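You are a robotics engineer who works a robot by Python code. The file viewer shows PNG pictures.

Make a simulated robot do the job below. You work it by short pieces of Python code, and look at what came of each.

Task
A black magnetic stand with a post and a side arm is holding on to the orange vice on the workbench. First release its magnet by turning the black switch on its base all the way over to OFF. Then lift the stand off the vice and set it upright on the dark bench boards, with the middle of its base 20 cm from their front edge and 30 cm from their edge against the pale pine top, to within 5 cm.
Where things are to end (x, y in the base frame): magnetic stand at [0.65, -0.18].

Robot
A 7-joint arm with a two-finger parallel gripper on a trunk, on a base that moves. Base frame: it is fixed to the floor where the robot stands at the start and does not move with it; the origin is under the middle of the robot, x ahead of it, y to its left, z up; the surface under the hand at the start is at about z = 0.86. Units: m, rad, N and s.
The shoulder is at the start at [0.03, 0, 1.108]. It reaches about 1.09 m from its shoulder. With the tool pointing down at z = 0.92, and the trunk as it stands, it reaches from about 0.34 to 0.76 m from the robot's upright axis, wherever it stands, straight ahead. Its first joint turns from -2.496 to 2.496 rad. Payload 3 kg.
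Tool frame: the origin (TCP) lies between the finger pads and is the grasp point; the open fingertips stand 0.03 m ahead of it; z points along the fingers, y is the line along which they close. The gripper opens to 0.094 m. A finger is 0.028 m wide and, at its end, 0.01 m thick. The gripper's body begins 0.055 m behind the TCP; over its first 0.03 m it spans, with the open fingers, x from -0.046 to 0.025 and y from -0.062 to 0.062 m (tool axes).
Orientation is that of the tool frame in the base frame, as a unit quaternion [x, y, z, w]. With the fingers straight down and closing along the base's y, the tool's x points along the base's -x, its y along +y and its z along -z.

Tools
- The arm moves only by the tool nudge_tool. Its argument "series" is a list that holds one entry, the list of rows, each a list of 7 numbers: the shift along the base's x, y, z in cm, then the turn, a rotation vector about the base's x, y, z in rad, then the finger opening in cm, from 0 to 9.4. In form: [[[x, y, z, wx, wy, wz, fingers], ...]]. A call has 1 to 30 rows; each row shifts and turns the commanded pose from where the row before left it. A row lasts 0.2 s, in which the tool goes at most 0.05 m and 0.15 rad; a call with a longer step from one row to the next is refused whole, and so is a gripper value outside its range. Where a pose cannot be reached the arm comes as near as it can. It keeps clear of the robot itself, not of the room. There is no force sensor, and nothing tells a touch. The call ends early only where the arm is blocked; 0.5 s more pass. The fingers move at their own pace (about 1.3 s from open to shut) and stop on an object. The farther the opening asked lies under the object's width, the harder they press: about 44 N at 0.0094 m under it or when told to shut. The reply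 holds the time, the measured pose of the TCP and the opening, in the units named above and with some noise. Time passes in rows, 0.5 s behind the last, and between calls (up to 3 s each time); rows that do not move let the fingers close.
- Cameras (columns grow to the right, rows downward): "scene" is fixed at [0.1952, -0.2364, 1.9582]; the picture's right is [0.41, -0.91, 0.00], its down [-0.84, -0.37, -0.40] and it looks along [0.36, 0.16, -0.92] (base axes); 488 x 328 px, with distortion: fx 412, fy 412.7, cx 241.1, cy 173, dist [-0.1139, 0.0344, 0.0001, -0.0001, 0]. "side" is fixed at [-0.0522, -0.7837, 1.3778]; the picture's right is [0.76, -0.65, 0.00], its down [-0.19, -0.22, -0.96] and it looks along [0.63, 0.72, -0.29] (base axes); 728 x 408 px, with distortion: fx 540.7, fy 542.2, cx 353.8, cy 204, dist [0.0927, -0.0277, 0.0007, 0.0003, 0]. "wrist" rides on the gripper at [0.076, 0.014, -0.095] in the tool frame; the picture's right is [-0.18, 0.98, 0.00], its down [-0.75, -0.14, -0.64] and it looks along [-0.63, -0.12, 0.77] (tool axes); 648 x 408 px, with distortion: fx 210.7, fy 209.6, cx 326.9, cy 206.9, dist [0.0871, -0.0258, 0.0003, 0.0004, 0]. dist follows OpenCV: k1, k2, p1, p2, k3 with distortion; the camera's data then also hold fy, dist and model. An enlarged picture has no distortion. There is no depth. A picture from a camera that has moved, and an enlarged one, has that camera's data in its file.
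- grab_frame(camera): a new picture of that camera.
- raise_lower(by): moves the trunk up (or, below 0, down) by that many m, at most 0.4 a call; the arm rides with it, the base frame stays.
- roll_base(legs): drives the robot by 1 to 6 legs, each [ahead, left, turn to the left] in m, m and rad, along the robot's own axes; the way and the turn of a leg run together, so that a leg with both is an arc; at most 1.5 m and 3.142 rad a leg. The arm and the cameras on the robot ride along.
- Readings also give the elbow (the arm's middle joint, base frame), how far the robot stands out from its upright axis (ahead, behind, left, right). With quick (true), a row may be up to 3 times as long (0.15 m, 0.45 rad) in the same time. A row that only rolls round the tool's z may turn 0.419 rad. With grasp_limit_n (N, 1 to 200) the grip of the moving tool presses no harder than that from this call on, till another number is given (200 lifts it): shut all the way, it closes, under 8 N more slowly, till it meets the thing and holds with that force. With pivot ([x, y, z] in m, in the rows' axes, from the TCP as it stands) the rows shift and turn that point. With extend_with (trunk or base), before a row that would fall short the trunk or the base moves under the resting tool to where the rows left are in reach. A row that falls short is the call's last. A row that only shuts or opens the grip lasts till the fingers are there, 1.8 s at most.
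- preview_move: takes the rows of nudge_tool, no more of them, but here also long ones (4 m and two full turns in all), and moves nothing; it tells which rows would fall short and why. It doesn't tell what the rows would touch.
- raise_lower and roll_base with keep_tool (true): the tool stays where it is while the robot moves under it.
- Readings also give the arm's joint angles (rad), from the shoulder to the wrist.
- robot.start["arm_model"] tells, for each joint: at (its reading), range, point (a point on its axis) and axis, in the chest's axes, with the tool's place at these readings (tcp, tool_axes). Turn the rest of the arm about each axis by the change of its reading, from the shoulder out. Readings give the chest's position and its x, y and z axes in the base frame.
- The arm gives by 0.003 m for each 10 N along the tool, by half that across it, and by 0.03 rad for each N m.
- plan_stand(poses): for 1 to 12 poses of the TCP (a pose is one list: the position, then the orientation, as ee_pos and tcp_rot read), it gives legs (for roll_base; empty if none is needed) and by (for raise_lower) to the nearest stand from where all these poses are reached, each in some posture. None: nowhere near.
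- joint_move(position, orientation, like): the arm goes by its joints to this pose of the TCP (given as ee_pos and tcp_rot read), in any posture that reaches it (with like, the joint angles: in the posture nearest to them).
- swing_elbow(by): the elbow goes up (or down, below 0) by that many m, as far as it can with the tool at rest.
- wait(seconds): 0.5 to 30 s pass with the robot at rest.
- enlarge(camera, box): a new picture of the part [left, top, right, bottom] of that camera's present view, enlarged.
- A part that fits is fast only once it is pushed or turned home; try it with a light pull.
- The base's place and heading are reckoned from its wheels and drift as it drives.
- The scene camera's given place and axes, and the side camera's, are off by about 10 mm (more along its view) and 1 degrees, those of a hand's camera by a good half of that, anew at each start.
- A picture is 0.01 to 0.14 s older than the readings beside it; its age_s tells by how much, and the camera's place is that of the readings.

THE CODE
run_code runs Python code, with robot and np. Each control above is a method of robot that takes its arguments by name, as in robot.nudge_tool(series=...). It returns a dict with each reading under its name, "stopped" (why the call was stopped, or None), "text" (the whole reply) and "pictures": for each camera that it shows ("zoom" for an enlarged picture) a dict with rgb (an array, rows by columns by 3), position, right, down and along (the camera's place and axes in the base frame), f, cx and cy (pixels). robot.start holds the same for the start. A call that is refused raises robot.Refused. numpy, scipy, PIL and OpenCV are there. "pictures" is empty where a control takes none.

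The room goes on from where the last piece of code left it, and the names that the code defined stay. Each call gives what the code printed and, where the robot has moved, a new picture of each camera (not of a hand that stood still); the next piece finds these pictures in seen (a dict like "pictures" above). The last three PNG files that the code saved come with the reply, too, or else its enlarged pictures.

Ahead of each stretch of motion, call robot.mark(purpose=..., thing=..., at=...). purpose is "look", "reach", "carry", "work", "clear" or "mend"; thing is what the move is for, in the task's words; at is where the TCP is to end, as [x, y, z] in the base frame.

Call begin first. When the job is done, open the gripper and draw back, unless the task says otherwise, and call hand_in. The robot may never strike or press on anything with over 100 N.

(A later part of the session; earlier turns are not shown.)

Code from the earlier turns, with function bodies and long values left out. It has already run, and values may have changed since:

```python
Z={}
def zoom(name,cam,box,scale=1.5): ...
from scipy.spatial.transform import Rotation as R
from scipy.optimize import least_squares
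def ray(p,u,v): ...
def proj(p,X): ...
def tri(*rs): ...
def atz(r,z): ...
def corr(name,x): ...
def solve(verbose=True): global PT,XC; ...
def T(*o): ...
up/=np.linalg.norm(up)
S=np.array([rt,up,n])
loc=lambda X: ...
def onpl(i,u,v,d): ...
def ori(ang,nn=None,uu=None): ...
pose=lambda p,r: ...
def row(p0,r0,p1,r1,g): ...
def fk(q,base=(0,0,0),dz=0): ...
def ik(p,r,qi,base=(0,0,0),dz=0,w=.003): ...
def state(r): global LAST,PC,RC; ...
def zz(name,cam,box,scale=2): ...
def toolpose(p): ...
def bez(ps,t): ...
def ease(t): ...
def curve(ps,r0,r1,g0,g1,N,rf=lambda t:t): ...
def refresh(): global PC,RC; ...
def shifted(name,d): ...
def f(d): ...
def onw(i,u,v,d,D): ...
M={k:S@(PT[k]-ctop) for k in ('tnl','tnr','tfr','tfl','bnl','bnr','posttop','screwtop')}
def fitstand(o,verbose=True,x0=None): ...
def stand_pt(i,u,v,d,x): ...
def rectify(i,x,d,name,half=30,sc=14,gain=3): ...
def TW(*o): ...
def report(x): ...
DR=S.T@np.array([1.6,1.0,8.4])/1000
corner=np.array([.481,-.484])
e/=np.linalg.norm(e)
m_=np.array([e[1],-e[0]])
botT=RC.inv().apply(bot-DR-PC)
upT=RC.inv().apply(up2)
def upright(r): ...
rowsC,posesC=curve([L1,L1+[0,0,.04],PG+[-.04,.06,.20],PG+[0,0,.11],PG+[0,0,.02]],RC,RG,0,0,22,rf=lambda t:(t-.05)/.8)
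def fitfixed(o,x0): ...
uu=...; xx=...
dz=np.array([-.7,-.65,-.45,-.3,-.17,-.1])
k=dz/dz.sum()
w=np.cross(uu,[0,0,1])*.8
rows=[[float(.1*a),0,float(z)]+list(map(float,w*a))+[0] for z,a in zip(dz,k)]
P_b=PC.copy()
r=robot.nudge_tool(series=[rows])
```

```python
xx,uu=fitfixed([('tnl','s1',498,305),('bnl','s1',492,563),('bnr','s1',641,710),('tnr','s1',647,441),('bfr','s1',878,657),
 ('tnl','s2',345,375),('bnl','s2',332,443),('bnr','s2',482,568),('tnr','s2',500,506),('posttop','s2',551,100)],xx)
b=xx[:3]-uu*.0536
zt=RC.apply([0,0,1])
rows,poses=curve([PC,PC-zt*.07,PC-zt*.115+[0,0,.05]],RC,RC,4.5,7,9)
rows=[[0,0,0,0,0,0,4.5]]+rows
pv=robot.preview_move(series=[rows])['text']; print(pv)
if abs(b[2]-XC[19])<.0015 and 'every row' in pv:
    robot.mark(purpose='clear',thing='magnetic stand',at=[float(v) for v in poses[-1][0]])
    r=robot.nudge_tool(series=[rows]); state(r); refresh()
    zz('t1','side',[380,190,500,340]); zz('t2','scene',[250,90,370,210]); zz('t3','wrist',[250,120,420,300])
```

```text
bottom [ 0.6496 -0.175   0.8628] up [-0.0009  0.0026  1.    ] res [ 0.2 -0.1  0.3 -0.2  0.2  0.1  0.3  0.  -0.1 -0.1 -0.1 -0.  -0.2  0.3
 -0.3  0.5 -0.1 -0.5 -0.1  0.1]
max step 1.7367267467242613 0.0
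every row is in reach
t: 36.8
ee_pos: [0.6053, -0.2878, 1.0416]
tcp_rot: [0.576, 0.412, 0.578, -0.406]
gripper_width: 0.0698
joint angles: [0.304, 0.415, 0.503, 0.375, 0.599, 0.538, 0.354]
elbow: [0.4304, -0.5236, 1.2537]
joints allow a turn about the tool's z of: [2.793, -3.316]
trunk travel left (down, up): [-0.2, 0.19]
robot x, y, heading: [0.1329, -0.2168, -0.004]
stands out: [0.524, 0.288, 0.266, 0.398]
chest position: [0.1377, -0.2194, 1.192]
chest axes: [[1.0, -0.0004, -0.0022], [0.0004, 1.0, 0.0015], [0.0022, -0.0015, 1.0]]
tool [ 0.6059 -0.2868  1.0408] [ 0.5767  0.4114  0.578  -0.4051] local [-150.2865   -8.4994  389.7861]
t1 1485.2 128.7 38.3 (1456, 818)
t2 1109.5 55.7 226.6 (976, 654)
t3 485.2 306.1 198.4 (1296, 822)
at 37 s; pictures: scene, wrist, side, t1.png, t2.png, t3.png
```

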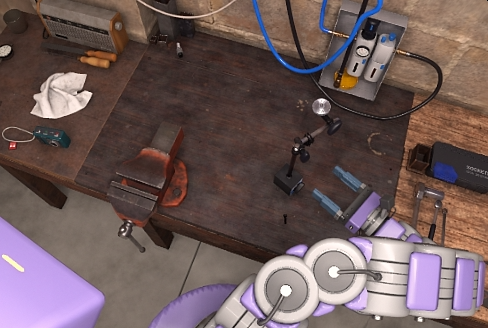

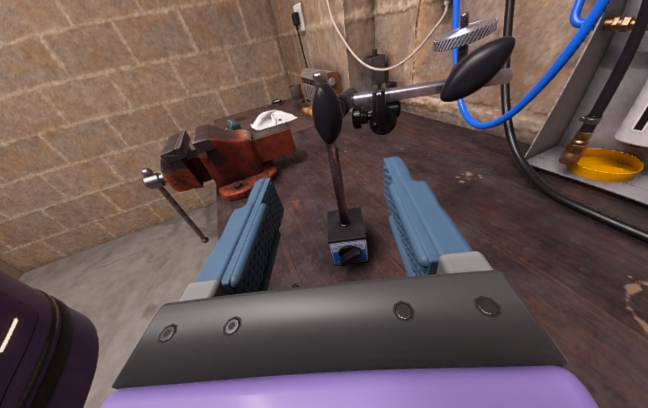

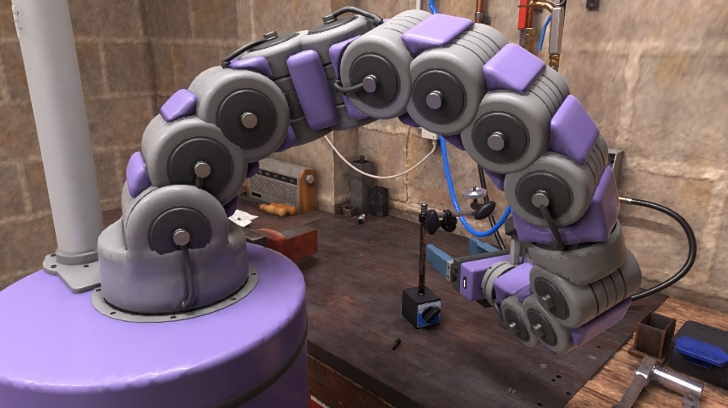

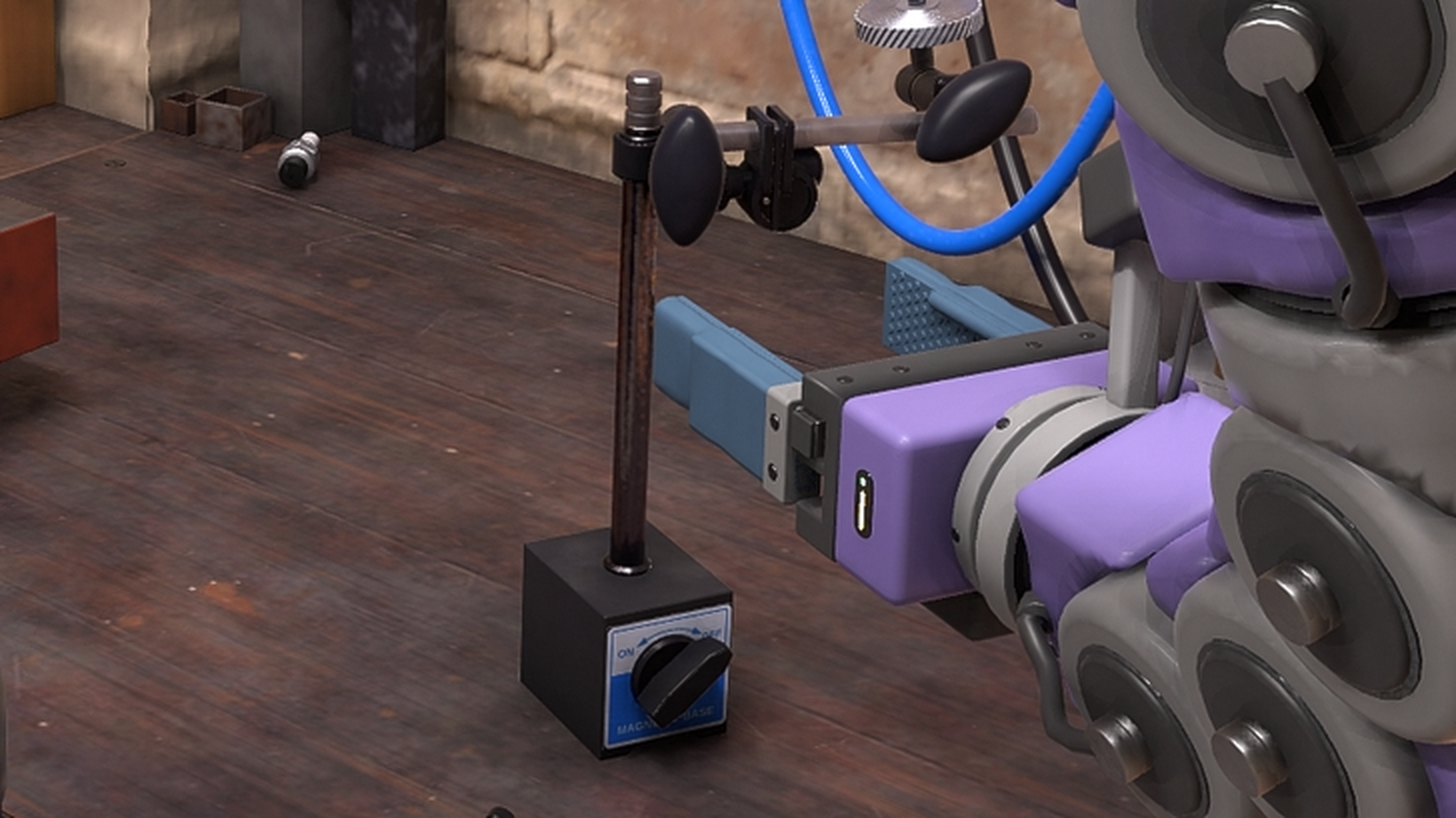

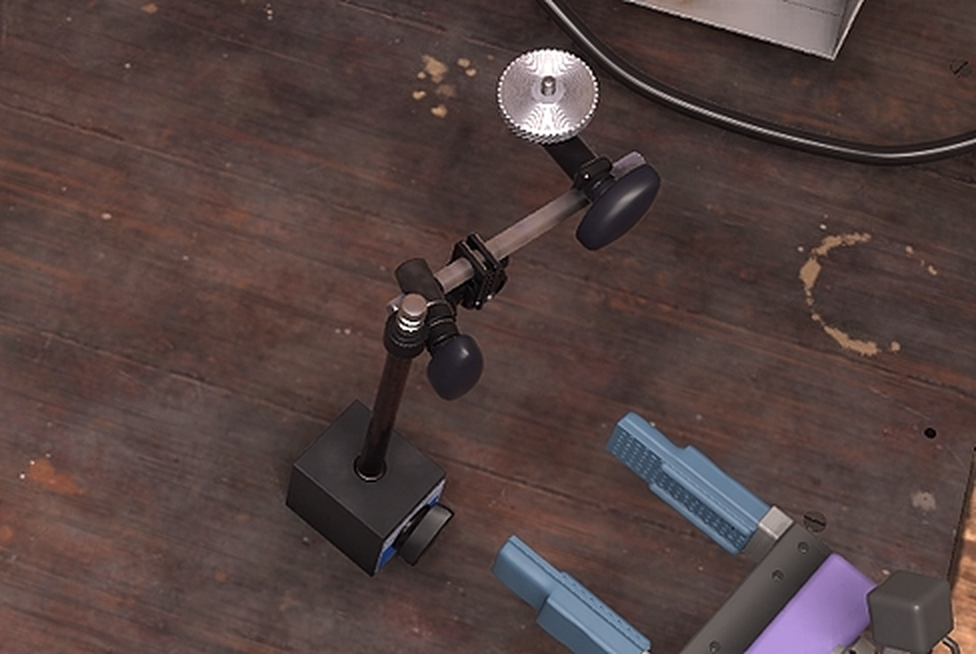

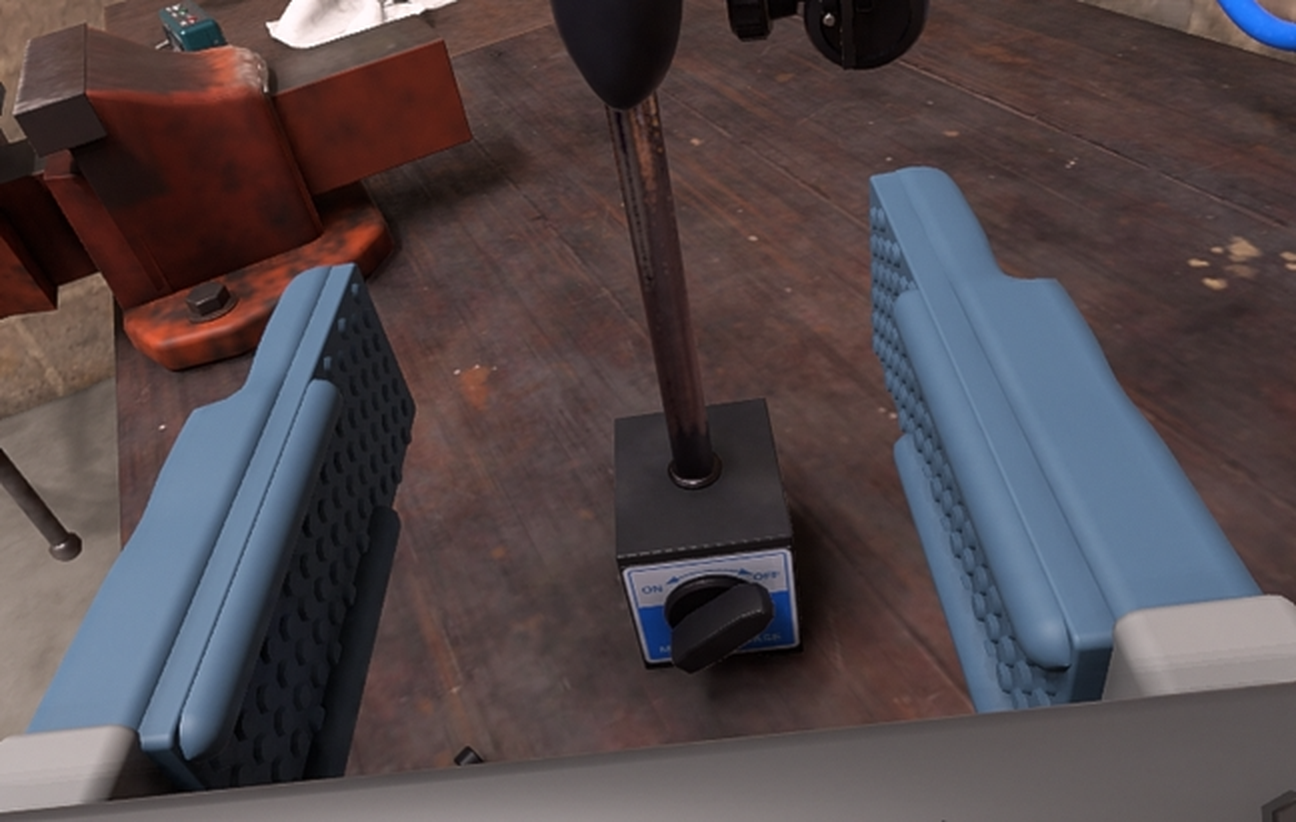

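```python
xx,uu=fitfixed([('tnl','t1',525,546),('bnl','t1',521,681),('bnr','t1',602,758),('tnr','t1',605,617),('tfr','t1',733,591),('posttop','t1',644,77),
 ('tnl','t2',294,462),('bnl','t2',287,501),('bnr','t2',373,575),('tnr','t2',384,539),('tfr','t2',445,472),('tfl','t2',356,401),('posttop','t2',413,305)],xx)
b=xx[:3]-uu*.0536; print('from front edge',(b[:2]-corner)@m_,'from pine',(b[:2]-corner)@e,'off goal',np.linalg.norm(b[:2]-[.65,-.18]))
Q=R.from_rotvec(xx[3:]); o_=[]
for u,v in [(724,648),(650,716)]:
    o,d=ray(corr('t1',XC),u,v); o=S@Q.inv().apply(o-xx[:3]); d=S@Q.inv().apply(d); o_.append(o+d*(.044-o[2])/d[2])
v=o_[0]-o_[1]; print('switch angle',np.degrees(np.arctan2(v[0],v[1])))
```

```text
bottom [ 0.6506 -0.1746  0.8623] up [-0.0023  0.0005  1.    ] res [ 0.2 -0.6  0.6 -0.  -0.   0.9  0.2  0.1  0.  -0.1 -0.1 -0.4 -0.2  0.6
 -0.6  1.  -0.5  0.3 -0.5 -0.5  0.5 -0.1  0.3 -1.2  0.   0.2]
from front edge 0.1948646346249584 from pine 0.29419377599585567 off goal 0.005460807741038226
switch angle 54.39105145278535
at 37 s; pictures: none, as the robot has not moved
```

Request:
hand_in()

```text
Handed in.
```

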